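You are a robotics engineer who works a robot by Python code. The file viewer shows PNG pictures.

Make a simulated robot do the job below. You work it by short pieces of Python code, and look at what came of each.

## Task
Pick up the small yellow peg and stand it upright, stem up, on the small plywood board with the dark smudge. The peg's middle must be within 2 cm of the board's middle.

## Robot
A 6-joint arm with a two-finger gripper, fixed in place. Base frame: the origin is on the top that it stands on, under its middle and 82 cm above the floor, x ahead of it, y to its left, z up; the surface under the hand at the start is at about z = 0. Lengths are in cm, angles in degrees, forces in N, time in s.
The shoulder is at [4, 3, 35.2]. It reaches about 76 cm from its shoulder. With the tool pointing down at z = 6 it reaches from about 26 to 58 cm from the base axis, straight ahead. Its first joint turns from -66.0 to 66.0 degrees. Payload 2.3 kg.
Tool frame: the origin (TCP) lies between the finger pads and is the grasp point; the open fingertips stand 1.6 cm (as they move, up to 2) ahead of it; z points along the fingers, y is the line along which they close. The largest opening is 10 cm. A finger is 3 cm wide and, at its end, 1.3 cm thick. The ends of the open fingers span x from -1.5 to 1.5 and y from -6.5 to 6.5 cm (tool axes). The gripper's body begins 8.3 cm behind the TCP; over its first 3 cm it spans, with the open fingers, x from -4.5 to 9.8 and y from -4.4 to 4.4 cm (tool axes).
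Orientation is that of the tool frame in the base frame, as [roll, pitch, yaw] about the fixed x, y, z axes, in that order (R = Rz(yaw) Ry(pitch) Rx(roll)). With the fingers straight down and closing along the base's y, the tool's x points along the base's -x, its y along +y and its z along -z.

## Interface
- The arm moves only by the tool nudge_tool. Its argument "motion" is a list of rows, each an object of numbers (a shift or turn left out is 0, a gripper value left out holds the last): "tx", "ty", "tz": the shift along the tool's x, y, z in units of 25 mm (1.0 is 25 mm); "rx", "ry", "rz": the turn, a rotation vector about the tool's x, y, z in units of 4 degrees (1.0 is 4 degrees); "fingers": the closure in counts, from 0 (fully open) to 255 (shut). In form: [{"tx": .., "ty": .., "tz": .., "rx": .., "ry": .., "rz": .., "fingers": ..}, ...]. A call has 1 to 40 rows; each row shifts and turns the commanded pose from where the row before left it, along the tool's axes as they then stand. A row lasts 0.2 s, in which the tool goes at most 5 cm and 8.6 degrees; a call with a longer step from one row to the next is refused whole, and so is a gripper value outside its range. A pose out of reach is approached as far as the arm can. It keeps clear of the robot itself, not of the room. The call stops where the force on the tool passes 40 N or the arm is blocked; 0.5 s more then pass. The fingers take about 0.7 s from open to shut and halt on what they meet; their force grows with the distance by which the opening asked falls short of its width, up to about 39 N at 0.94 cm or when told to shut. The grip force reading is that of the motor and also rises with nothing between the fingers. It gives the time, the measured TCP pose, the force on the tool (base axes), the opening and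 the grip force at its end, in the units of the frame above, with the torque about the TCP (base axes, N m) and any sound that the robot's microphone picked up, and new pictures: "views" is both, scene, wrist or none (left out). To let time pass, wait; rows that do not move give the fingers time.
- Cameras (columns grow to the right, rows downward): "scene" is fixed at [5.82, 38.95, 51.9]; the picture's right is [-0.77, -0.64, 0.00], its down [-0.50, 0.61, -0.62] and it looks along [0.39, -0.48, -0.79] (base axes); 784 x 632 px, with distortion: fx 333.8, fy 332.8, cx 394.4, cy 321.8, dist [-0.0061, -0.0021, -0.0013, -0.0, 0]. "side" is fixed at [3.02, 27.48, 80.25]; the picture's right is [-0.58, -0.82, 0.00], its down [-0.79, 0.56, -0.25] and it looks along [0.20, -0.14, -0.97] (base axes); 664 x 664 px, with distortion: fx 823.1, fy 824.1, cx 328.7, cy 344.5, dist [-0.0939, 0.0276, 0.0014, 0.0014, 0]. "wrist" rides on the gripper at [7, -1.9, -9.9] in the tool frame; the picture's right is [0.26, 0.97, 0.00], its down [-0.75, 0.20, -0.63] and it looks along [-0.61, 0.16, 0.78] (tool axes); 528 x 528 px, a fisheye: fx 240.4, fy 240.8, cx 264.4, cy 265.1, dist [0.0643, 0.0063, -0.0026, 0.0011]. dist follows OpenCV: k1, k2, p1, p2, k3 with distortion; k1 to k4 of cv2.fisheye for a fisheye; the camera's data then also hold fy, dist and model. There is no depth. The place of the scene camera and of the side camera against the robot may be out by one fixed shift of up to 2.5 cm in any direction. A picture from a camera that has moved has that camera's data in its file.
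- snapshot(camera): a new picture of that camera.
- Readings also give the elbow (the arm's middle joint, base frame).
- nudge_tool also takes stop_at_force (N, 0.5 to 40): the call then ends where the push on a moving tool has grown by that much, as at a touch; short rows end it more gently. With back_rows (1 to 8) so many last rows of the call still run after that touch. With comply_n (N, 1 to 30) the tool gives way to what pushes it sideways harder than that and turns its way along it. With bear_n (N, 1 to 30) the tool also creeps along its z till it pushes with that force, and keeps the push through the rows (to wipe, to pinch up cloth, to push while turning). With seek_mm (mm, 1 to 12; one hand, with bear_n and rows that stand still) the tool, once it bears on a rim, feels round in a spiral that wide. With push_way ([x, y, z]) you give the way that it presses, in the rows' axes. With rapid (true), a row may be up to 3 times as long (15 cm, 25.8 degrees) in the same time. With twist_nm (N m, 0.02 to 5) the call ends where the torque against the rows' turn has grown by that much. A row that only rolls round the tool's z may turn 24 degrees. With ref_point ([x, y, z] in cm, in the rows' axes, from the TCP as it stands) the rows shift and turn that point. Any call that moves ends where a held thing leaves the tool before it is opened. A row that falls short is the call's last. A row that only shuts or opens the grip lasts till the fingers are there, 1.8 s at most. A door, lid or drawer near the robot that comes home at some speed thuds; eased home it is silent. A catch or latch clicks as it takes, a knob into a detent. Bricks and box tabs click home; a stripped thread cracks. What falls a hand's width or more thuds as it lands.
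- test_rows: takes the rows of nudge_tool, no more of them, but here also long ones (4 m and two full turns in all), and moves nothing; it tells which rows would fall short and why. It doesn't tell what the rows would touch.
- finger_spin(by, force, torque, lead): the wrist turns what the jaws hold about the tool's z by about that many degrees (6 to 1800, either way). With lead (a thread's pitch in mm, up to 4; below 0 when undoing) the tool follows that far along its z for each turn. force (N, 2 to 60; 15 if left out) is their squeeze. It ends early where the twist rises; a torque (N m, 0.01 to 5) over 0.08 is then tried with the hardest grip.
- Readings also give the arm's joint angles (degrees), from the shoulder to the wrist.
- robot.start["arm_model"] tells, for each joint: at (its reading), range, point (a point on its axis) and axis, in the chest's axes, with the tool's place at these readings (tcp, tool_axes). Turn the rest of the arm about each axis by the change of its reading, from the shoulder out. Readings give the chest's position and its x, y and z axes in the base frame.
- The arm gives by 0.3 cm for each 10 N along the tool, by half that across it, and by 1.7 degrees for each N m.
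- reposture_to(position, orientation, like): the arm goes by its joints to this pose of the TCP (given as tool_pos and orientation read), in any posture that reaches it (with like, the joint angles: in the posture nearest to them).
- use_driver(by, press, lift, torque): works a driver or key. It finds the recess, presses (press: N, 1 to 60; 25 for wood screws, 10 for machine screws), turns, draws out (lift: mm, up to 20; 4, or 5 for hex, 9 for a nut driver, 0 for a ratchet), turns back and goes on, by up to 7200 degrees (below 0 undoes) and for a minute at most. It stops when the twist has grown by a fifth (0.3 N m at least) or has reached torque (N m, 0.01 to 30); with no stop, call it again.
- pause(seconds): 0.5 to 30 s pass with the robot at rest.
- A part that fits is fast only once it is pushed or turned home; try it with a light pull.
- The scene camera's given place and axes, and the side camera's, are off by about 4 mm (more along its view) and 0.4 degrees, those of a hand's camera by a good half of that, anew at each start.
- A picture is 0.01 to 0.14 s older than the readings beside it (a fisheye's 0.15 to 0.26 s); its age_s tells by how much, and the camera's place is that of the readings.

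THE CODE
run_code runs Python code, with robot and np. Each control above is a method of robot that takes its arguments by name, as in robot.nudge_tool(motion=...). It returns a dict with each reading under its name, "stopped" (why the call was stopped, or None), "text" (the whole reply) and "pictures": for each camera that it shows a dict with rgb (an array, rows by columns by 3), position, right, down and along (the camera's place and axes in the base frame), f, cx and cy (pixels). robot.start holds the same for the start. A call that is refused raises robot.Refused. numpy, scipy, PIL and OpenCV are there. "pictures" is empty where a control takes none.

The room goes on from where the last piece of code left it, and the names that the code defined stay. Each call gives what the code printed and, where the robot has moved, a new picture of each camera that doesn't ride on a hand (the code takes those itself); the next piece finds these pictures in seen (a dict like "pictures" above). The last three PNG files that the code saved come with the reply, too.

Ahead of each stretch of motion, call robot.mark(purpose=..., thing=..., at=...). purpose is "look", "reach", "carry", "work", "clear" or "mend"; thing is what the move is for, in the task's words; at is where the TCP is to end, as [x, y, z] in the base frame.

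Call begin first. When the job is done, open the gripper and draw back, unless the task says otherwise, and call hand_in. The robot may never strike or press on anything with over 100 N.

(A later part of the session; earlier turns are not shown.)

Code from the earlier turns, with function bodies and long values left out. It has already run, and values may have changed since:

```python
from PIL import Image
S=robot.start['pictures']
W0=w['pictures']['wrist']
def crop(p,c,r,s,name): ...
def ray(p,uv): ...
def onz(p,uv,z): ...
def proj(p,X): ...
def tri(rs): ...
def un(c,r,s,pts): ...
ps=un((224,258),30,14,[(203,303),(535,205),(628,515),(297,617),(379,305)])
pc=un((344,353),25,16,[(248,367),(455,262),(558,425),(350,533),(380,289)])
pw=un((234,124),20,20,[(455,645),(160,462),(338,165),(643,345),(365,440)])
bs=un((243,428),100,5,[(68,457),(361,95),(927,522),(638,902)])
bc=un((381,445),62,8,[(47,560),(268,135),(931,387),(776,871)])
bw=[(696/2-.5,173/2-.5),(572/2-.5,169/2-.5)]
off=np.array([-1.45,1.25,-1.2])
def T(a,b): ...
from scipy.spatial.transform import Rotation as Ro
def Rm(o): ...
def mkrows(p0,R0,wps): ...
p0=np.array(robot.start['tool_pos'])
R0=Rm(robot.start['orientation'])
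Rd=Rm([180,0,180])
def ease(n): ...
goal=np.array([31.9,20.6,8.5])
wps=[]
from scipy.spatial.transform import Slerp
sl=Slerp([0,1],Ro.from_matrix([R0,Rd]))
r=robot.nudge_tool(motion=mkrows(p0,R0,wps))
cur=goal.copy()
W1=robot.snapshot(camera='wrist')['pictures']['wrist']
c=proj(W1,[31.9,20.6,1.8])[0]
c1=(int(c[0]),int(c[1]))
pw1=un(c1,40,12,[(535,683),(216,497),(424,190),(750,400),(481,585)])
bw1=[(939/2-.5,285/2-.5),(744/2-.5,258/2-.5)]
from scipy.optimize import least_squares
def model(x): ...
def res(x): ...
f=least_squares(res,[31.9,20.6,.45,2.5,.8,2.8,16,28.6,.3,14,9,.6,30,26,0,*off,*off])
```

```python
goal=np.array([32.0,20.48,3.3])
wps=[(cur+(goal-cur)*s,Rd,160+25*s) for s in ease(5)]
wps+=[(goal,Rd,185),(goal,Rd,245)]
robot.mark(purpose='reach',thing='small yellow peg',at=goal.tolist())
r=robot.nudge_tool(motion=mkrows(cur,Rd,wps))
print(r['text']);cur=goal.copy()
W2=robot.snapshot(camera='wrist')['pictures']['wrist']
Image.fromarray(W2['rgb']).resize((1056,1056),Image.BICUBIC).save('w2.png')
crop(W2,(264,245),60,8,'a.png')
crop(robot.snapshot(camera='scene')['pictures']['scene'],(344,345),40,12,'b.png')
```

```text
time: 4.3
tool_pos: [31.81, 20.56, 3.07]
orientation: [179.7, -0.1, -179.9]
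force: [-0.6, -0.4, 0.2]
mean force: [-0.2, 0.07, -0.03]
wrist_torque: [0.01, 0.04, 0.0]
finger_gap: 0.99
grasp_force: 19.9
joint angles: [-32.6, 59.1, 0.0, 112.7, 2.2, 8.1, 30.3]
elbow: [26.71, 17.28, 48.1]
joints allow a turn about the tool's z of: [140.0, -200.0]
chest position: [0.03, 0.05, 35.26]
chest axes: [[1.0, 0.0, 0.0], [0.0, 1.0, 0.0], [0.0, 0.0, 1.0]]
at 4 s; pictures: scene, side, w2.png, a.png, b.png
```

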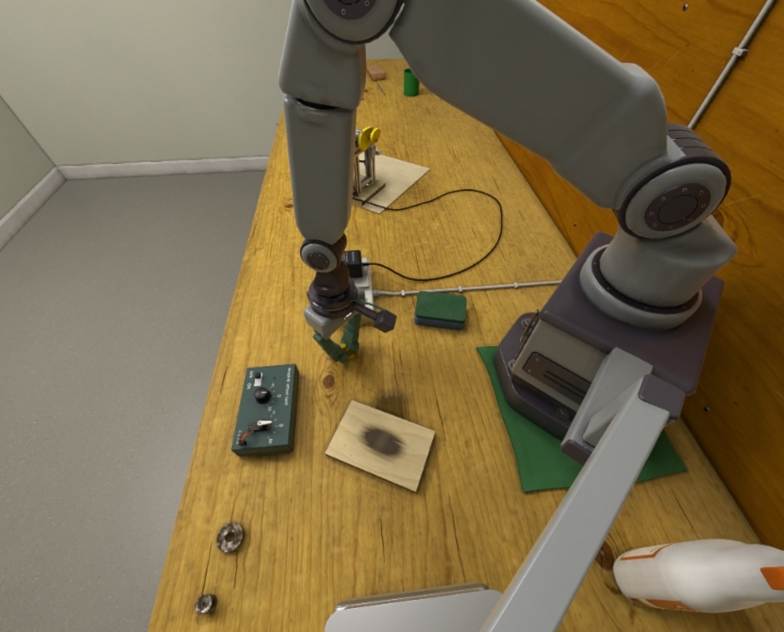

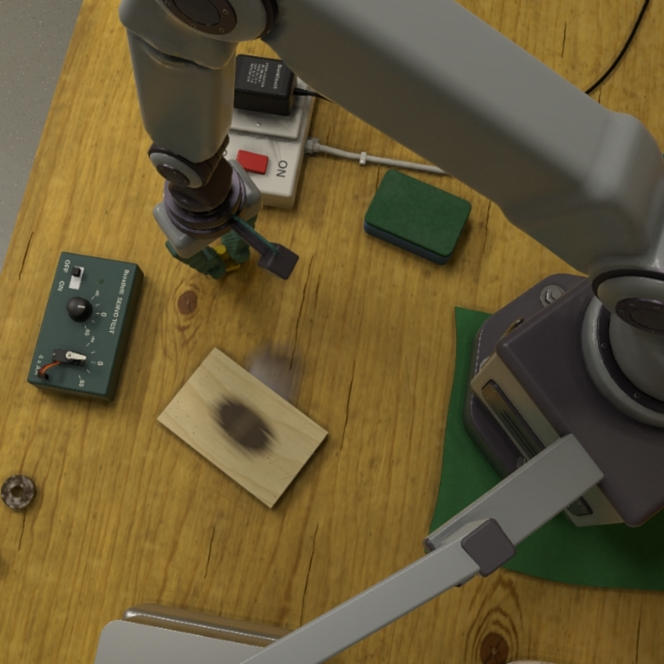

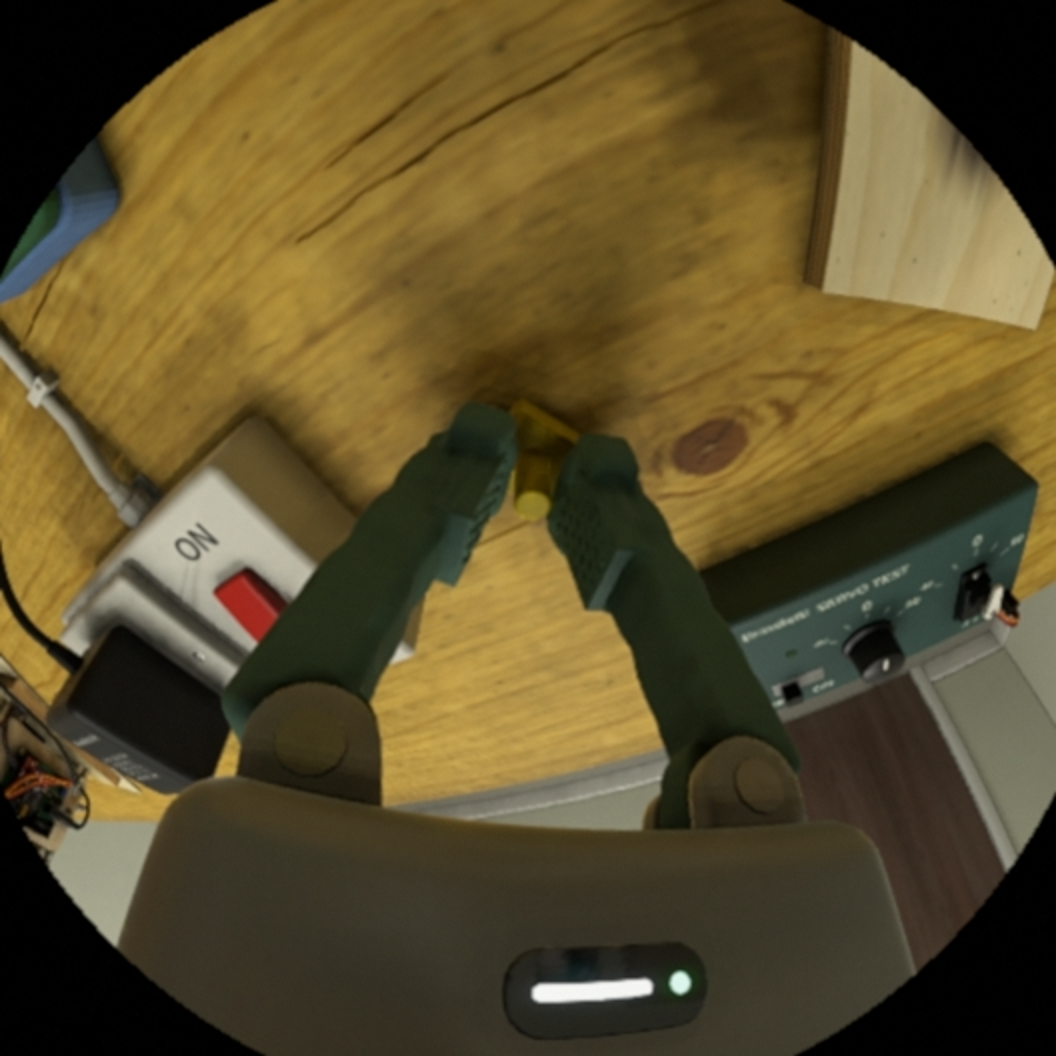

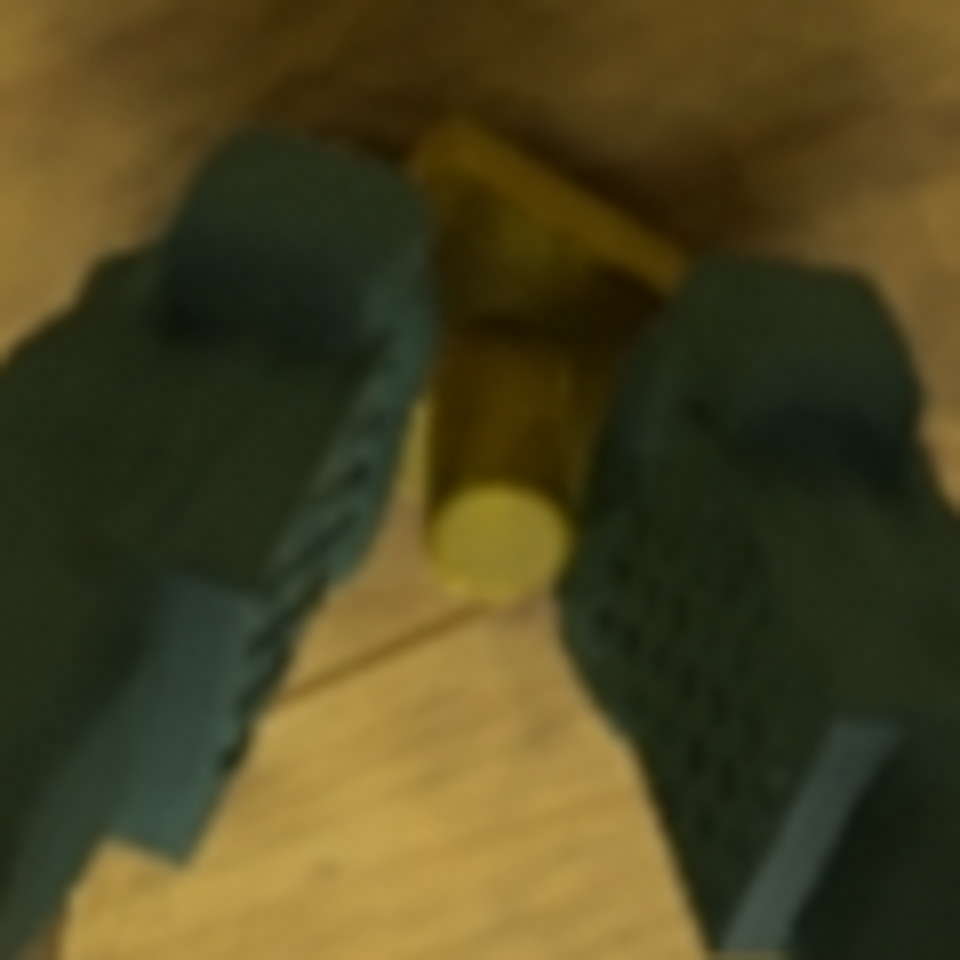

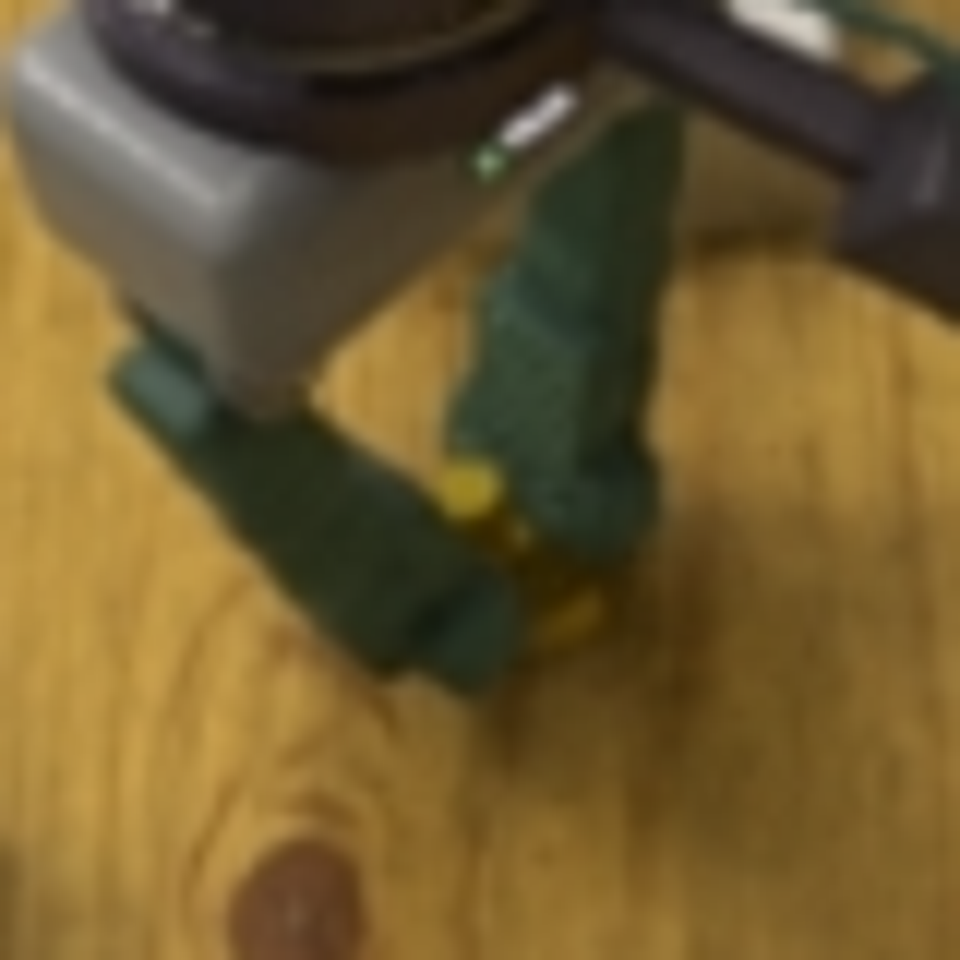

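```python
goal=np.array([16.35,28.5,5.6])
P=[cur,cur+[0,0,7.0],goal+[0,0,5.0],goal]
def bez(P,t): return (1-t)**3*P[0]+3*t*(1-t)**2*P[1]+3*t*t*(1-t)*P[2]+t**3*P[3]
n=12
ts=0.5*ease(n)+0.5*np.arange(1,n+1)/n
wps=[(bez(P,t),Rd,None) for t in ts]
print(np.array([w[0] for w in wps]))
robot.mark(purpose='carry',thing='small yellow peg',at=goal.tolist())
r=robot.nudge_tool(motion=mkrows(cur,Rd,wps))
print(r['text']);cur=goal.copy()
W3=robot.snapshot(camera='wrist')['pictures']['wrist']
Image.fromarray(W3['rgb']).resize((1056,1056),Image.BICUBIC).save('w3.png')
crop(W3,(264,245),60,8,'a.png')
crop(robot.snapshot(camera='scene')['pictures']['scene'],(381,435),62,8,'b.png')
```

```text
[[31.88 20.54  4.33]
 [31.37 20.8   5.54]
 [30.33 21.34  6.75]
 [28.69 22.18  7.79]
 [26.57 23.26  8.55]
 [24.18 24.49  8.95]
 [21.78 25.72  8.96]
 [19.66 26.8   8.61]
 [18.02 27.64  7.98]
 [16.98 28.18  7.17]
 [16.47 28.44  6.33]
 [16.35 28.5   5.6 ]]
time: 7.1
tool_pos: [16.24, 28.7, 5.61]
orientation: [179.9, 0.2, -179.9]
force: [0.6, -0.5, 0.0]
wrist_torque: [0.01, 0.0, -0.01]
finger_gap: 0.99
grasp_force: 20.6
joint angles: [-60.5, 52.5, 0.0, 127.4, 7.1, -0.1, 53.3]
elbow: [14.68, 25.9, 51.19]
joints allow a turn about the tool's z of: [270.0, -360.0]
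chest position: [0.03, 0.05, 35.26]
chest axes: [[1.0, 0.0, 0.0], [0.0, 1.0, 0.0], [0.0, 0.0, 1.0]]
at 7 s; pictures: scene, side, w3.png, a.png, b.png
```

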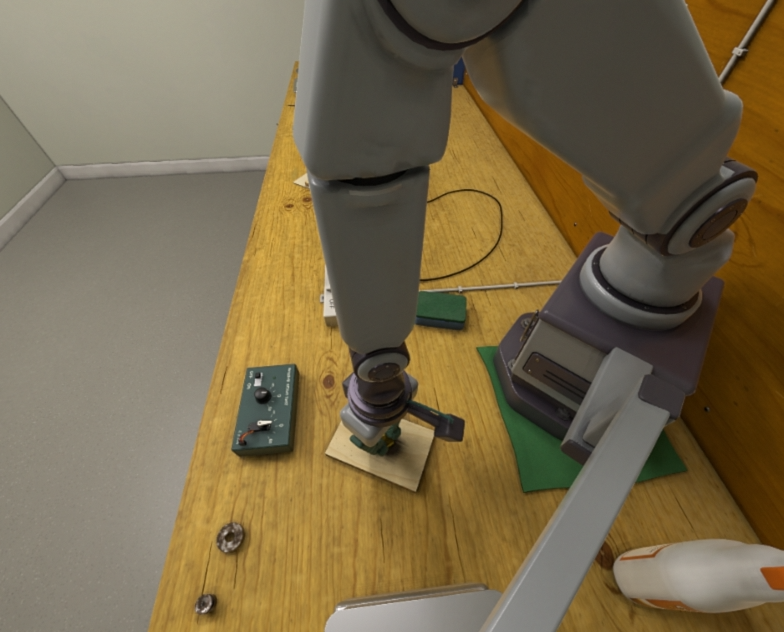

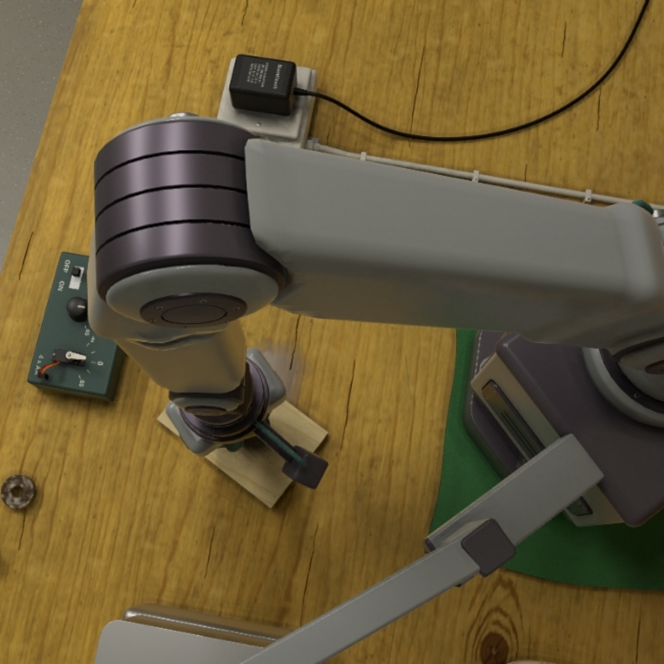

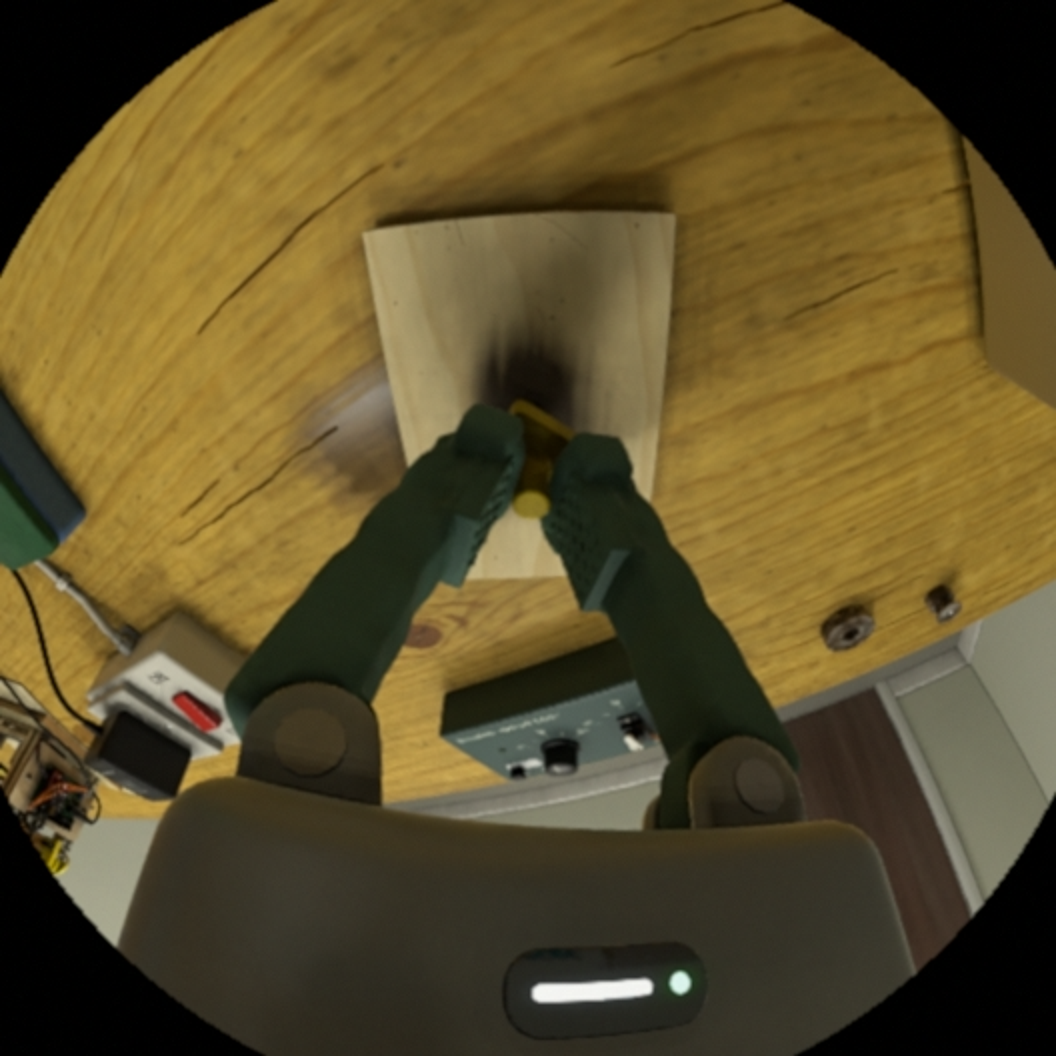

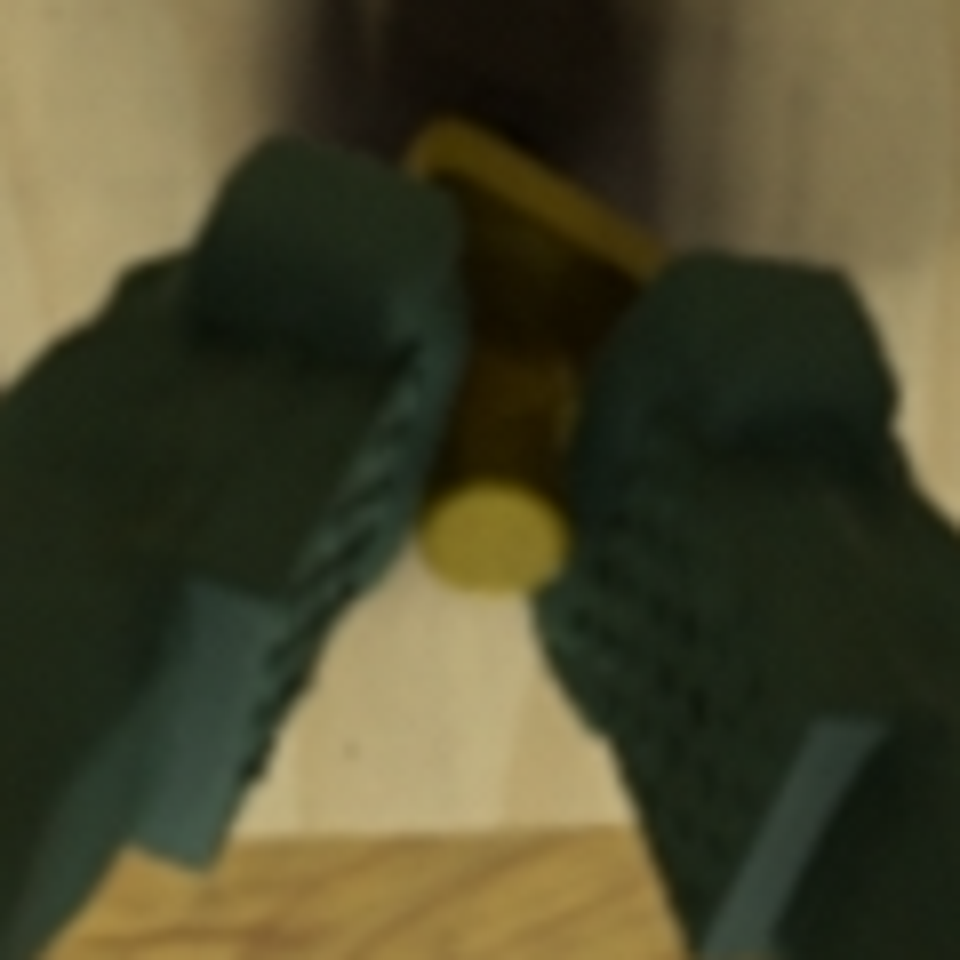

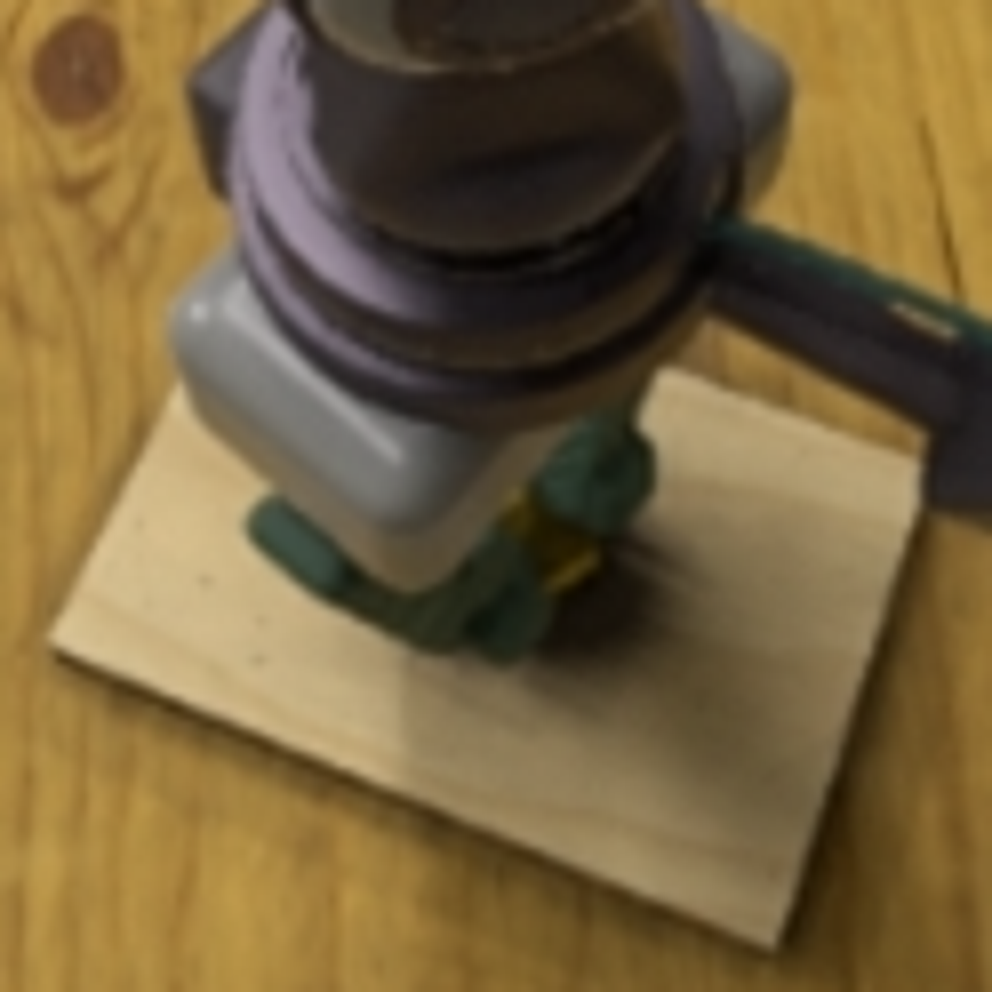

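```python
c2=[onz(W3,(x/2-.5,y/2-.5),1.2) for x,y in[(363,233),(675,213)]]
c0=[onz(W1,b,1.2) for b in bw1]
mid=np.mean(c2+c0,0);print(c2,c0,mid)
print('stem top',onz(W3,un((264,245),60,8,[(494,540)])[0],5.55))
assert np.linalg.norm(mid[:2]-[16.35,28.6])<0.7
goal=np.array([16.35,28.45,3.75])
zs=[5.15,4.8,4.6,4.45,4.3,4.15,4.0,3.87,3.75]
wps=[([16.35,28.45,z],Rd,None) for z in zs]
robot.mark(purpose='carry',thing='small yellow peg',at=[16.35,28.5,4.25])
r=robot.nudge_tool(motion=mkrows(cur,Rd,wps),stop_at_force=2.5)
print(r['text'])
W4=robot.snapshot(camera='wrist')['pictures']['wrist']
crop(W4,(264,245),60,8,'a.png')
crop(robot.snapshot(camera='scene')['pictures']['scene'],(381,435),62,8,'b.png')
```

```text
[array([11.13, 22.41,  1.2 ]), array([ 8.41, 30.64,  1.2 ])] [array([21.7 , 34.98,  1.2 ]), array([24.5 , 26.37,  1.2 ])] [16.44 28.6   1.2 ]
stem top [16.03 28.6   5.55]
time: 9.0
tool_pos: [16.17, 28.65, 4.4]
orientation: [179.9, 0.3, -179.9]
force: [0.7, -0.4, 0.5]
wrist_torque: [-0.01, 0.0, -0.02]
finger_gap: 0.99
grasp_force: 20.2
joint angles: [-60.5, 55.0, 0.0, 126.4, 1.5, -1.7, 58.9]
elbow: [15.19, 26.59, 50.16]
joints allow a turn about the tool's z of: [140.0, -270.0]
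chest position: [0.03, 0.05, 35.26]
chest axes: [[1.0, 0.0, 0.0], [0.0, 1.0, 0.0], [0.0, 0.0, 1.0]]
stopped in row 7: the force on the tool changed by as much as was asked; the commanded pose now lies on the row's line, as far along as the tool got
at 9 s; pictures: scene, side, a.png, b.png
```

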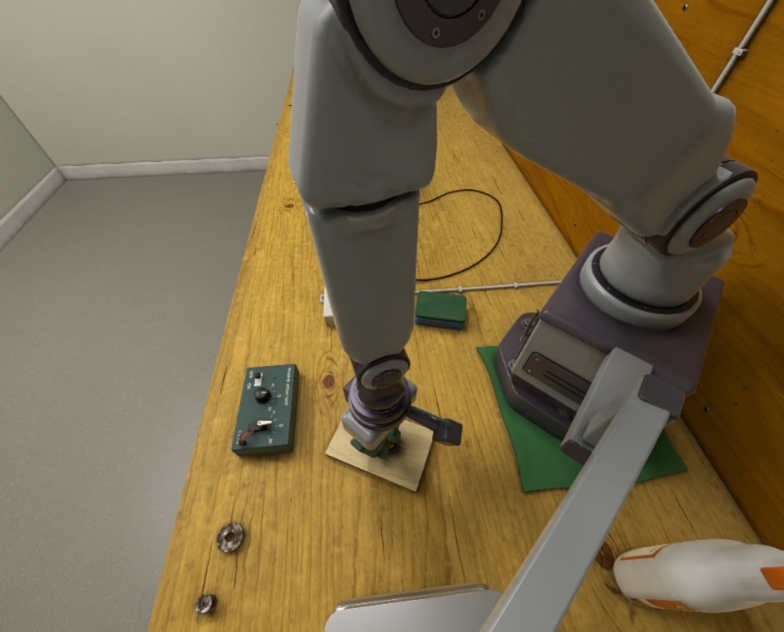

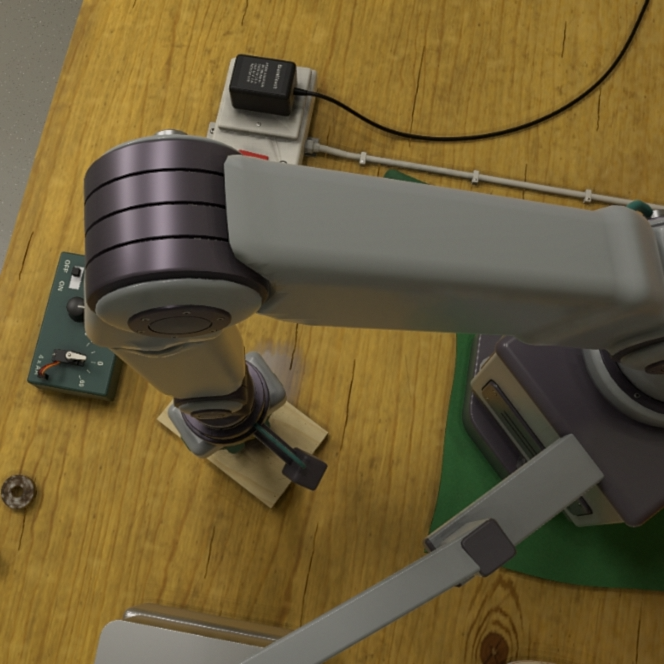

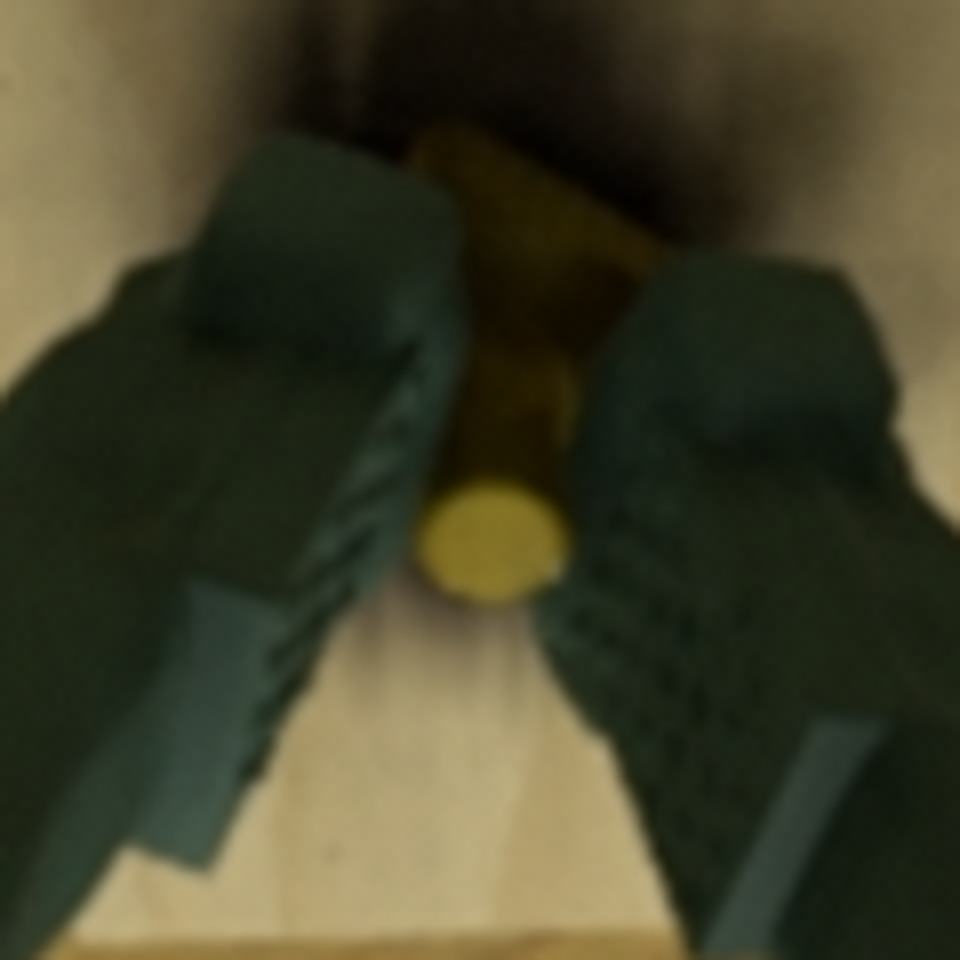

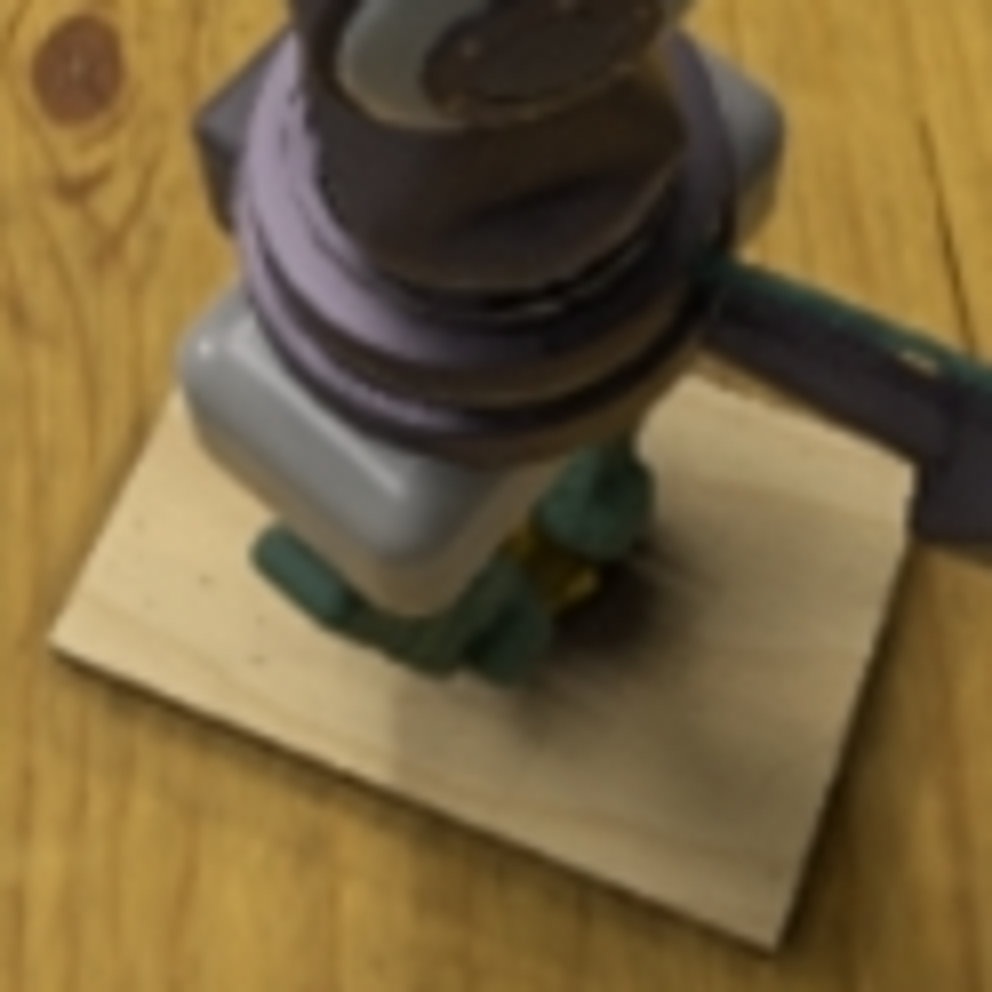

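```python
cur=np.array([16.35,28.45,4.4])
goal=cur+[0,0,10]
wps=[(cur,Rd,170)]+[(cur+(goal-cur)*s,Rd,170*(1-max(0,(s-.15)/.85))) for s in ease(7)]
robot.mark(purpose='clear',thing='small yellow peg',at=goal.tolist())
r=robot.nudge_tool(motion=mkrows(cur,Rd,wps))
print(r['text']);cur=goal.copy()
W5=robot.snapshot(camera='wrist')['pictures']['wrist']
Image.fromarray(W5['rgb']).resize((1056,1056),Image.BICUBIC).save('w5.png')
c=proj(W5,[16.3,28.6,2.5])[0];c5=(int(c[0]),int(c[1]));print(c5)
crop(W5,c5,90,5,'a.png')
crop(robot.snapshot(camera='scene')['pictures']['scene'],(381,435),62,8,'b.png')
```

```text
time: 11.2
tool_pos: [16.21, 28.6, 14.54]
orientation: [179.9, 0.1, -179.9]
force: [0.0, 0.0, 0.7]
wrist_torque: [-0.02, -0.02, 0.0]
finger_gap: 9.95
grasp_force: 0.1
joint angles: [-60.3, 33.7, 0.0, 130.4, 0.5, 15.8, 59.8]
elbow: [11.65, 20.21, 58.6]
joints allow a turn about the tool's z of: [110.0, -230.0]
chest position: [0.03, 0.05, 35.26]
chest axes: [[1.0, 0.0, 0.0], [0.0, 1.0, 0.0], [0.0, 0.0, 1.0]]
(264, 177)
at 11 s; pictures: scene, side, w5.png, a.png, b.png
```

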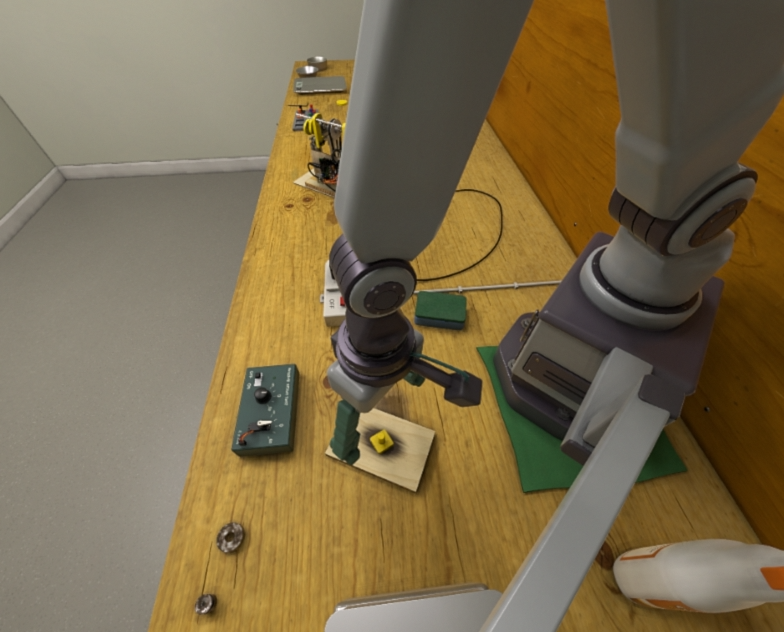

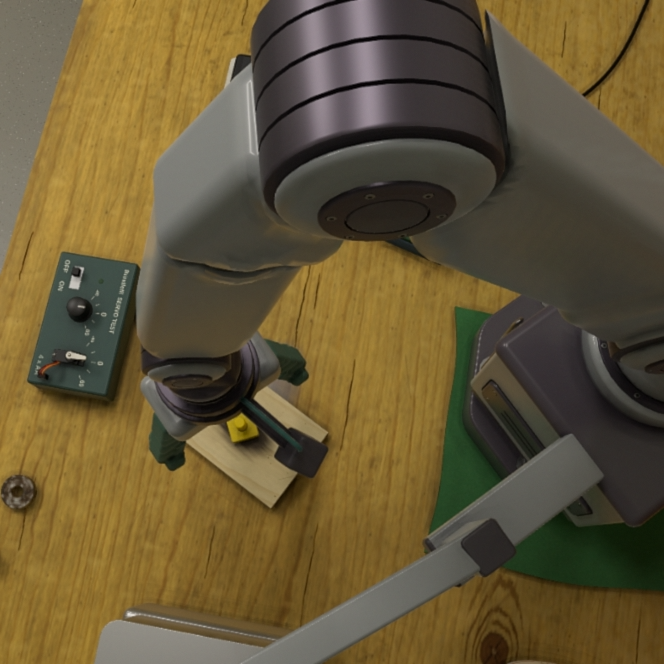

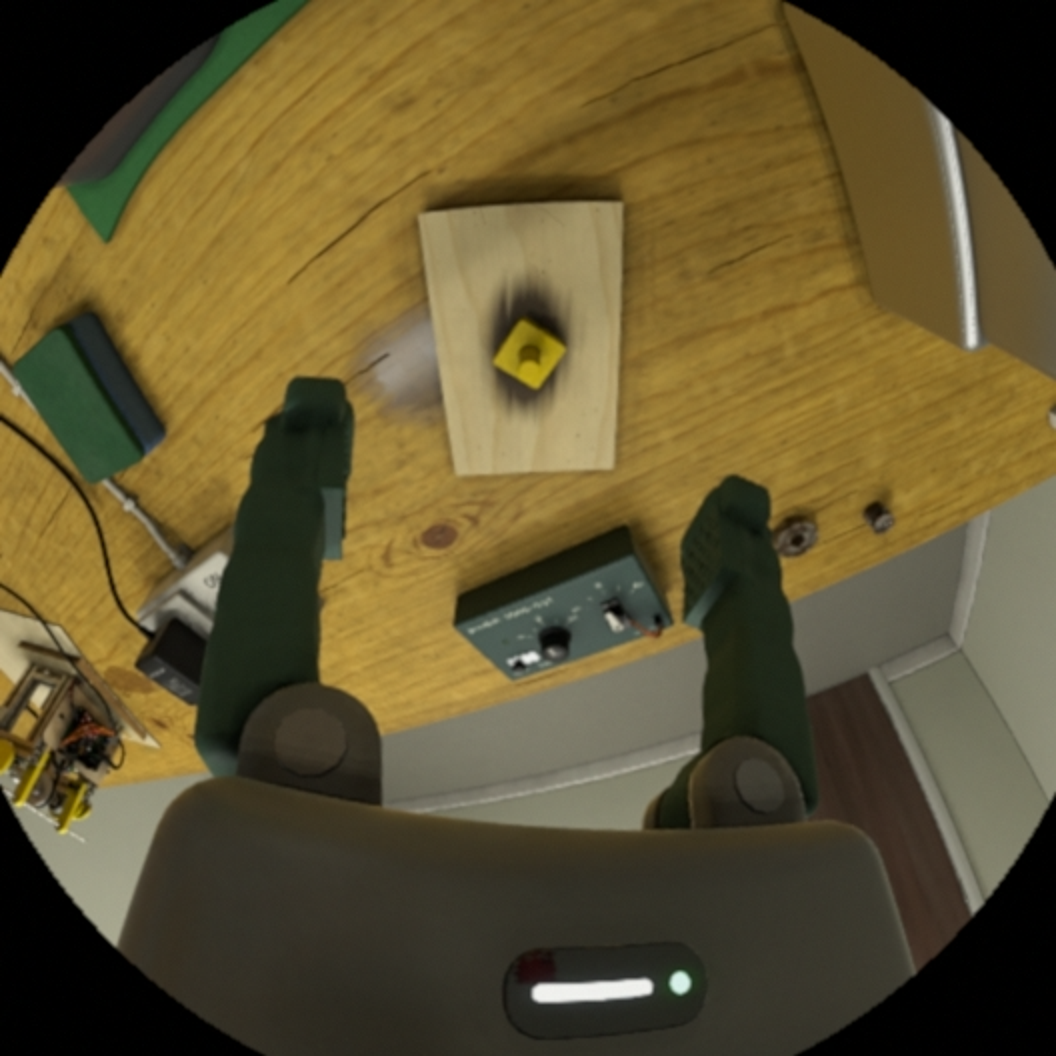

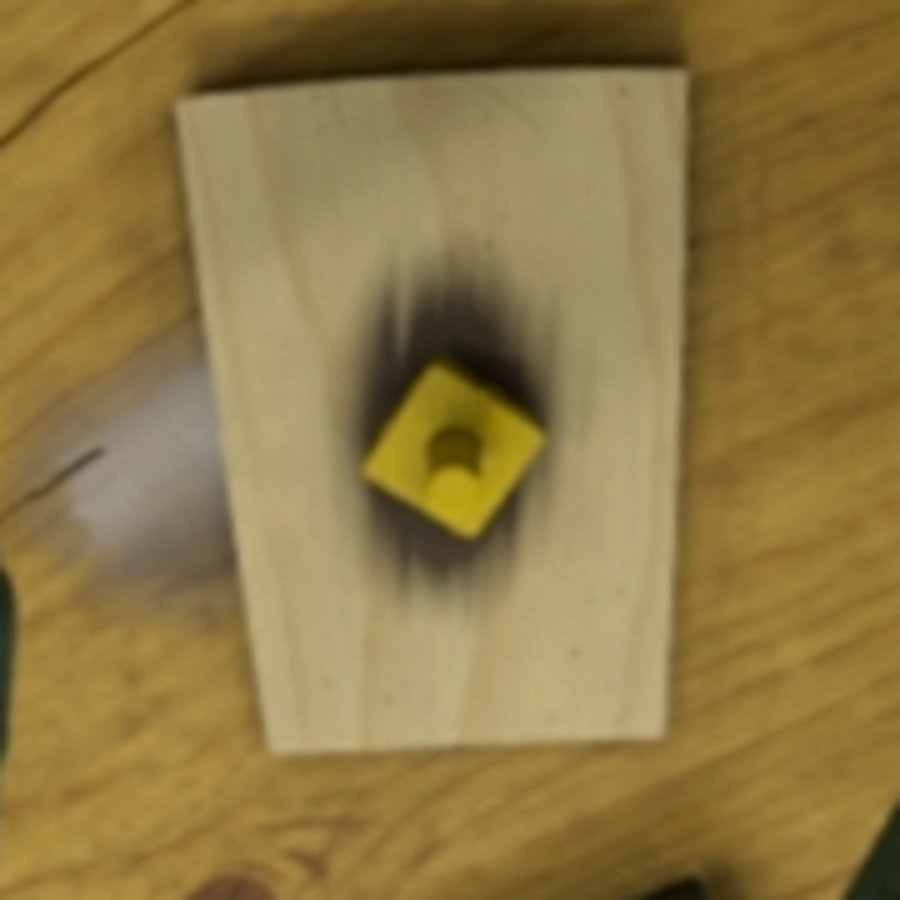

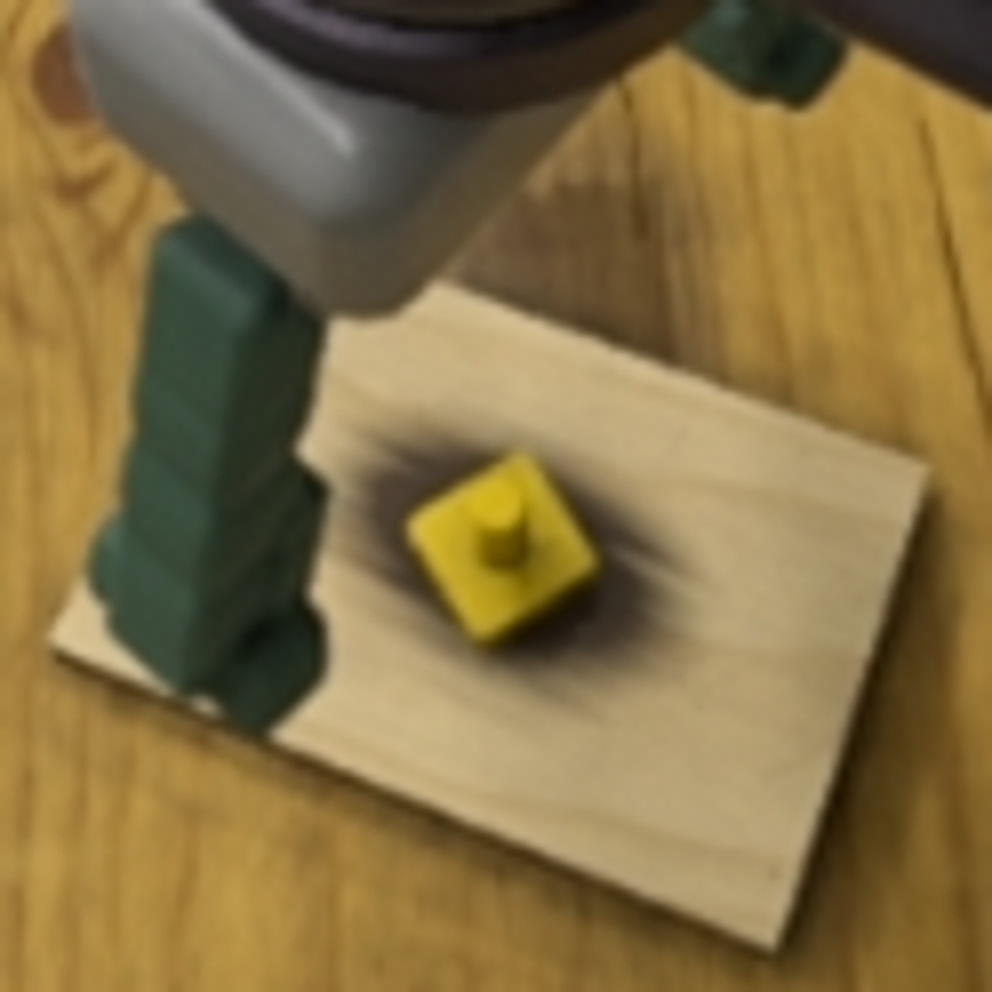

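```python
B=np.array([onz(W5,p,1.2) for p in un(c5,90,5,[(176,101),(689,69),(666,738),(270,754)])])
Pg=np.array([onz(W5,p,2.1) for p in un(c5,90,5,[(437,362),(546,438),(472,541),(362,470)])])
print(B.mean(0),Pg.mean(0),np.linalg.norm((B.mean(0)-Pg.mean(0))[:2]))
```

```text
[16.57 28.58  1.2 ] [16.43 28.6   2.1 ] 0.13650401044466595
at 11 s; pictures: none, as the robot has not moved
```

Request:
hand_in()

```text
Handed in.
```

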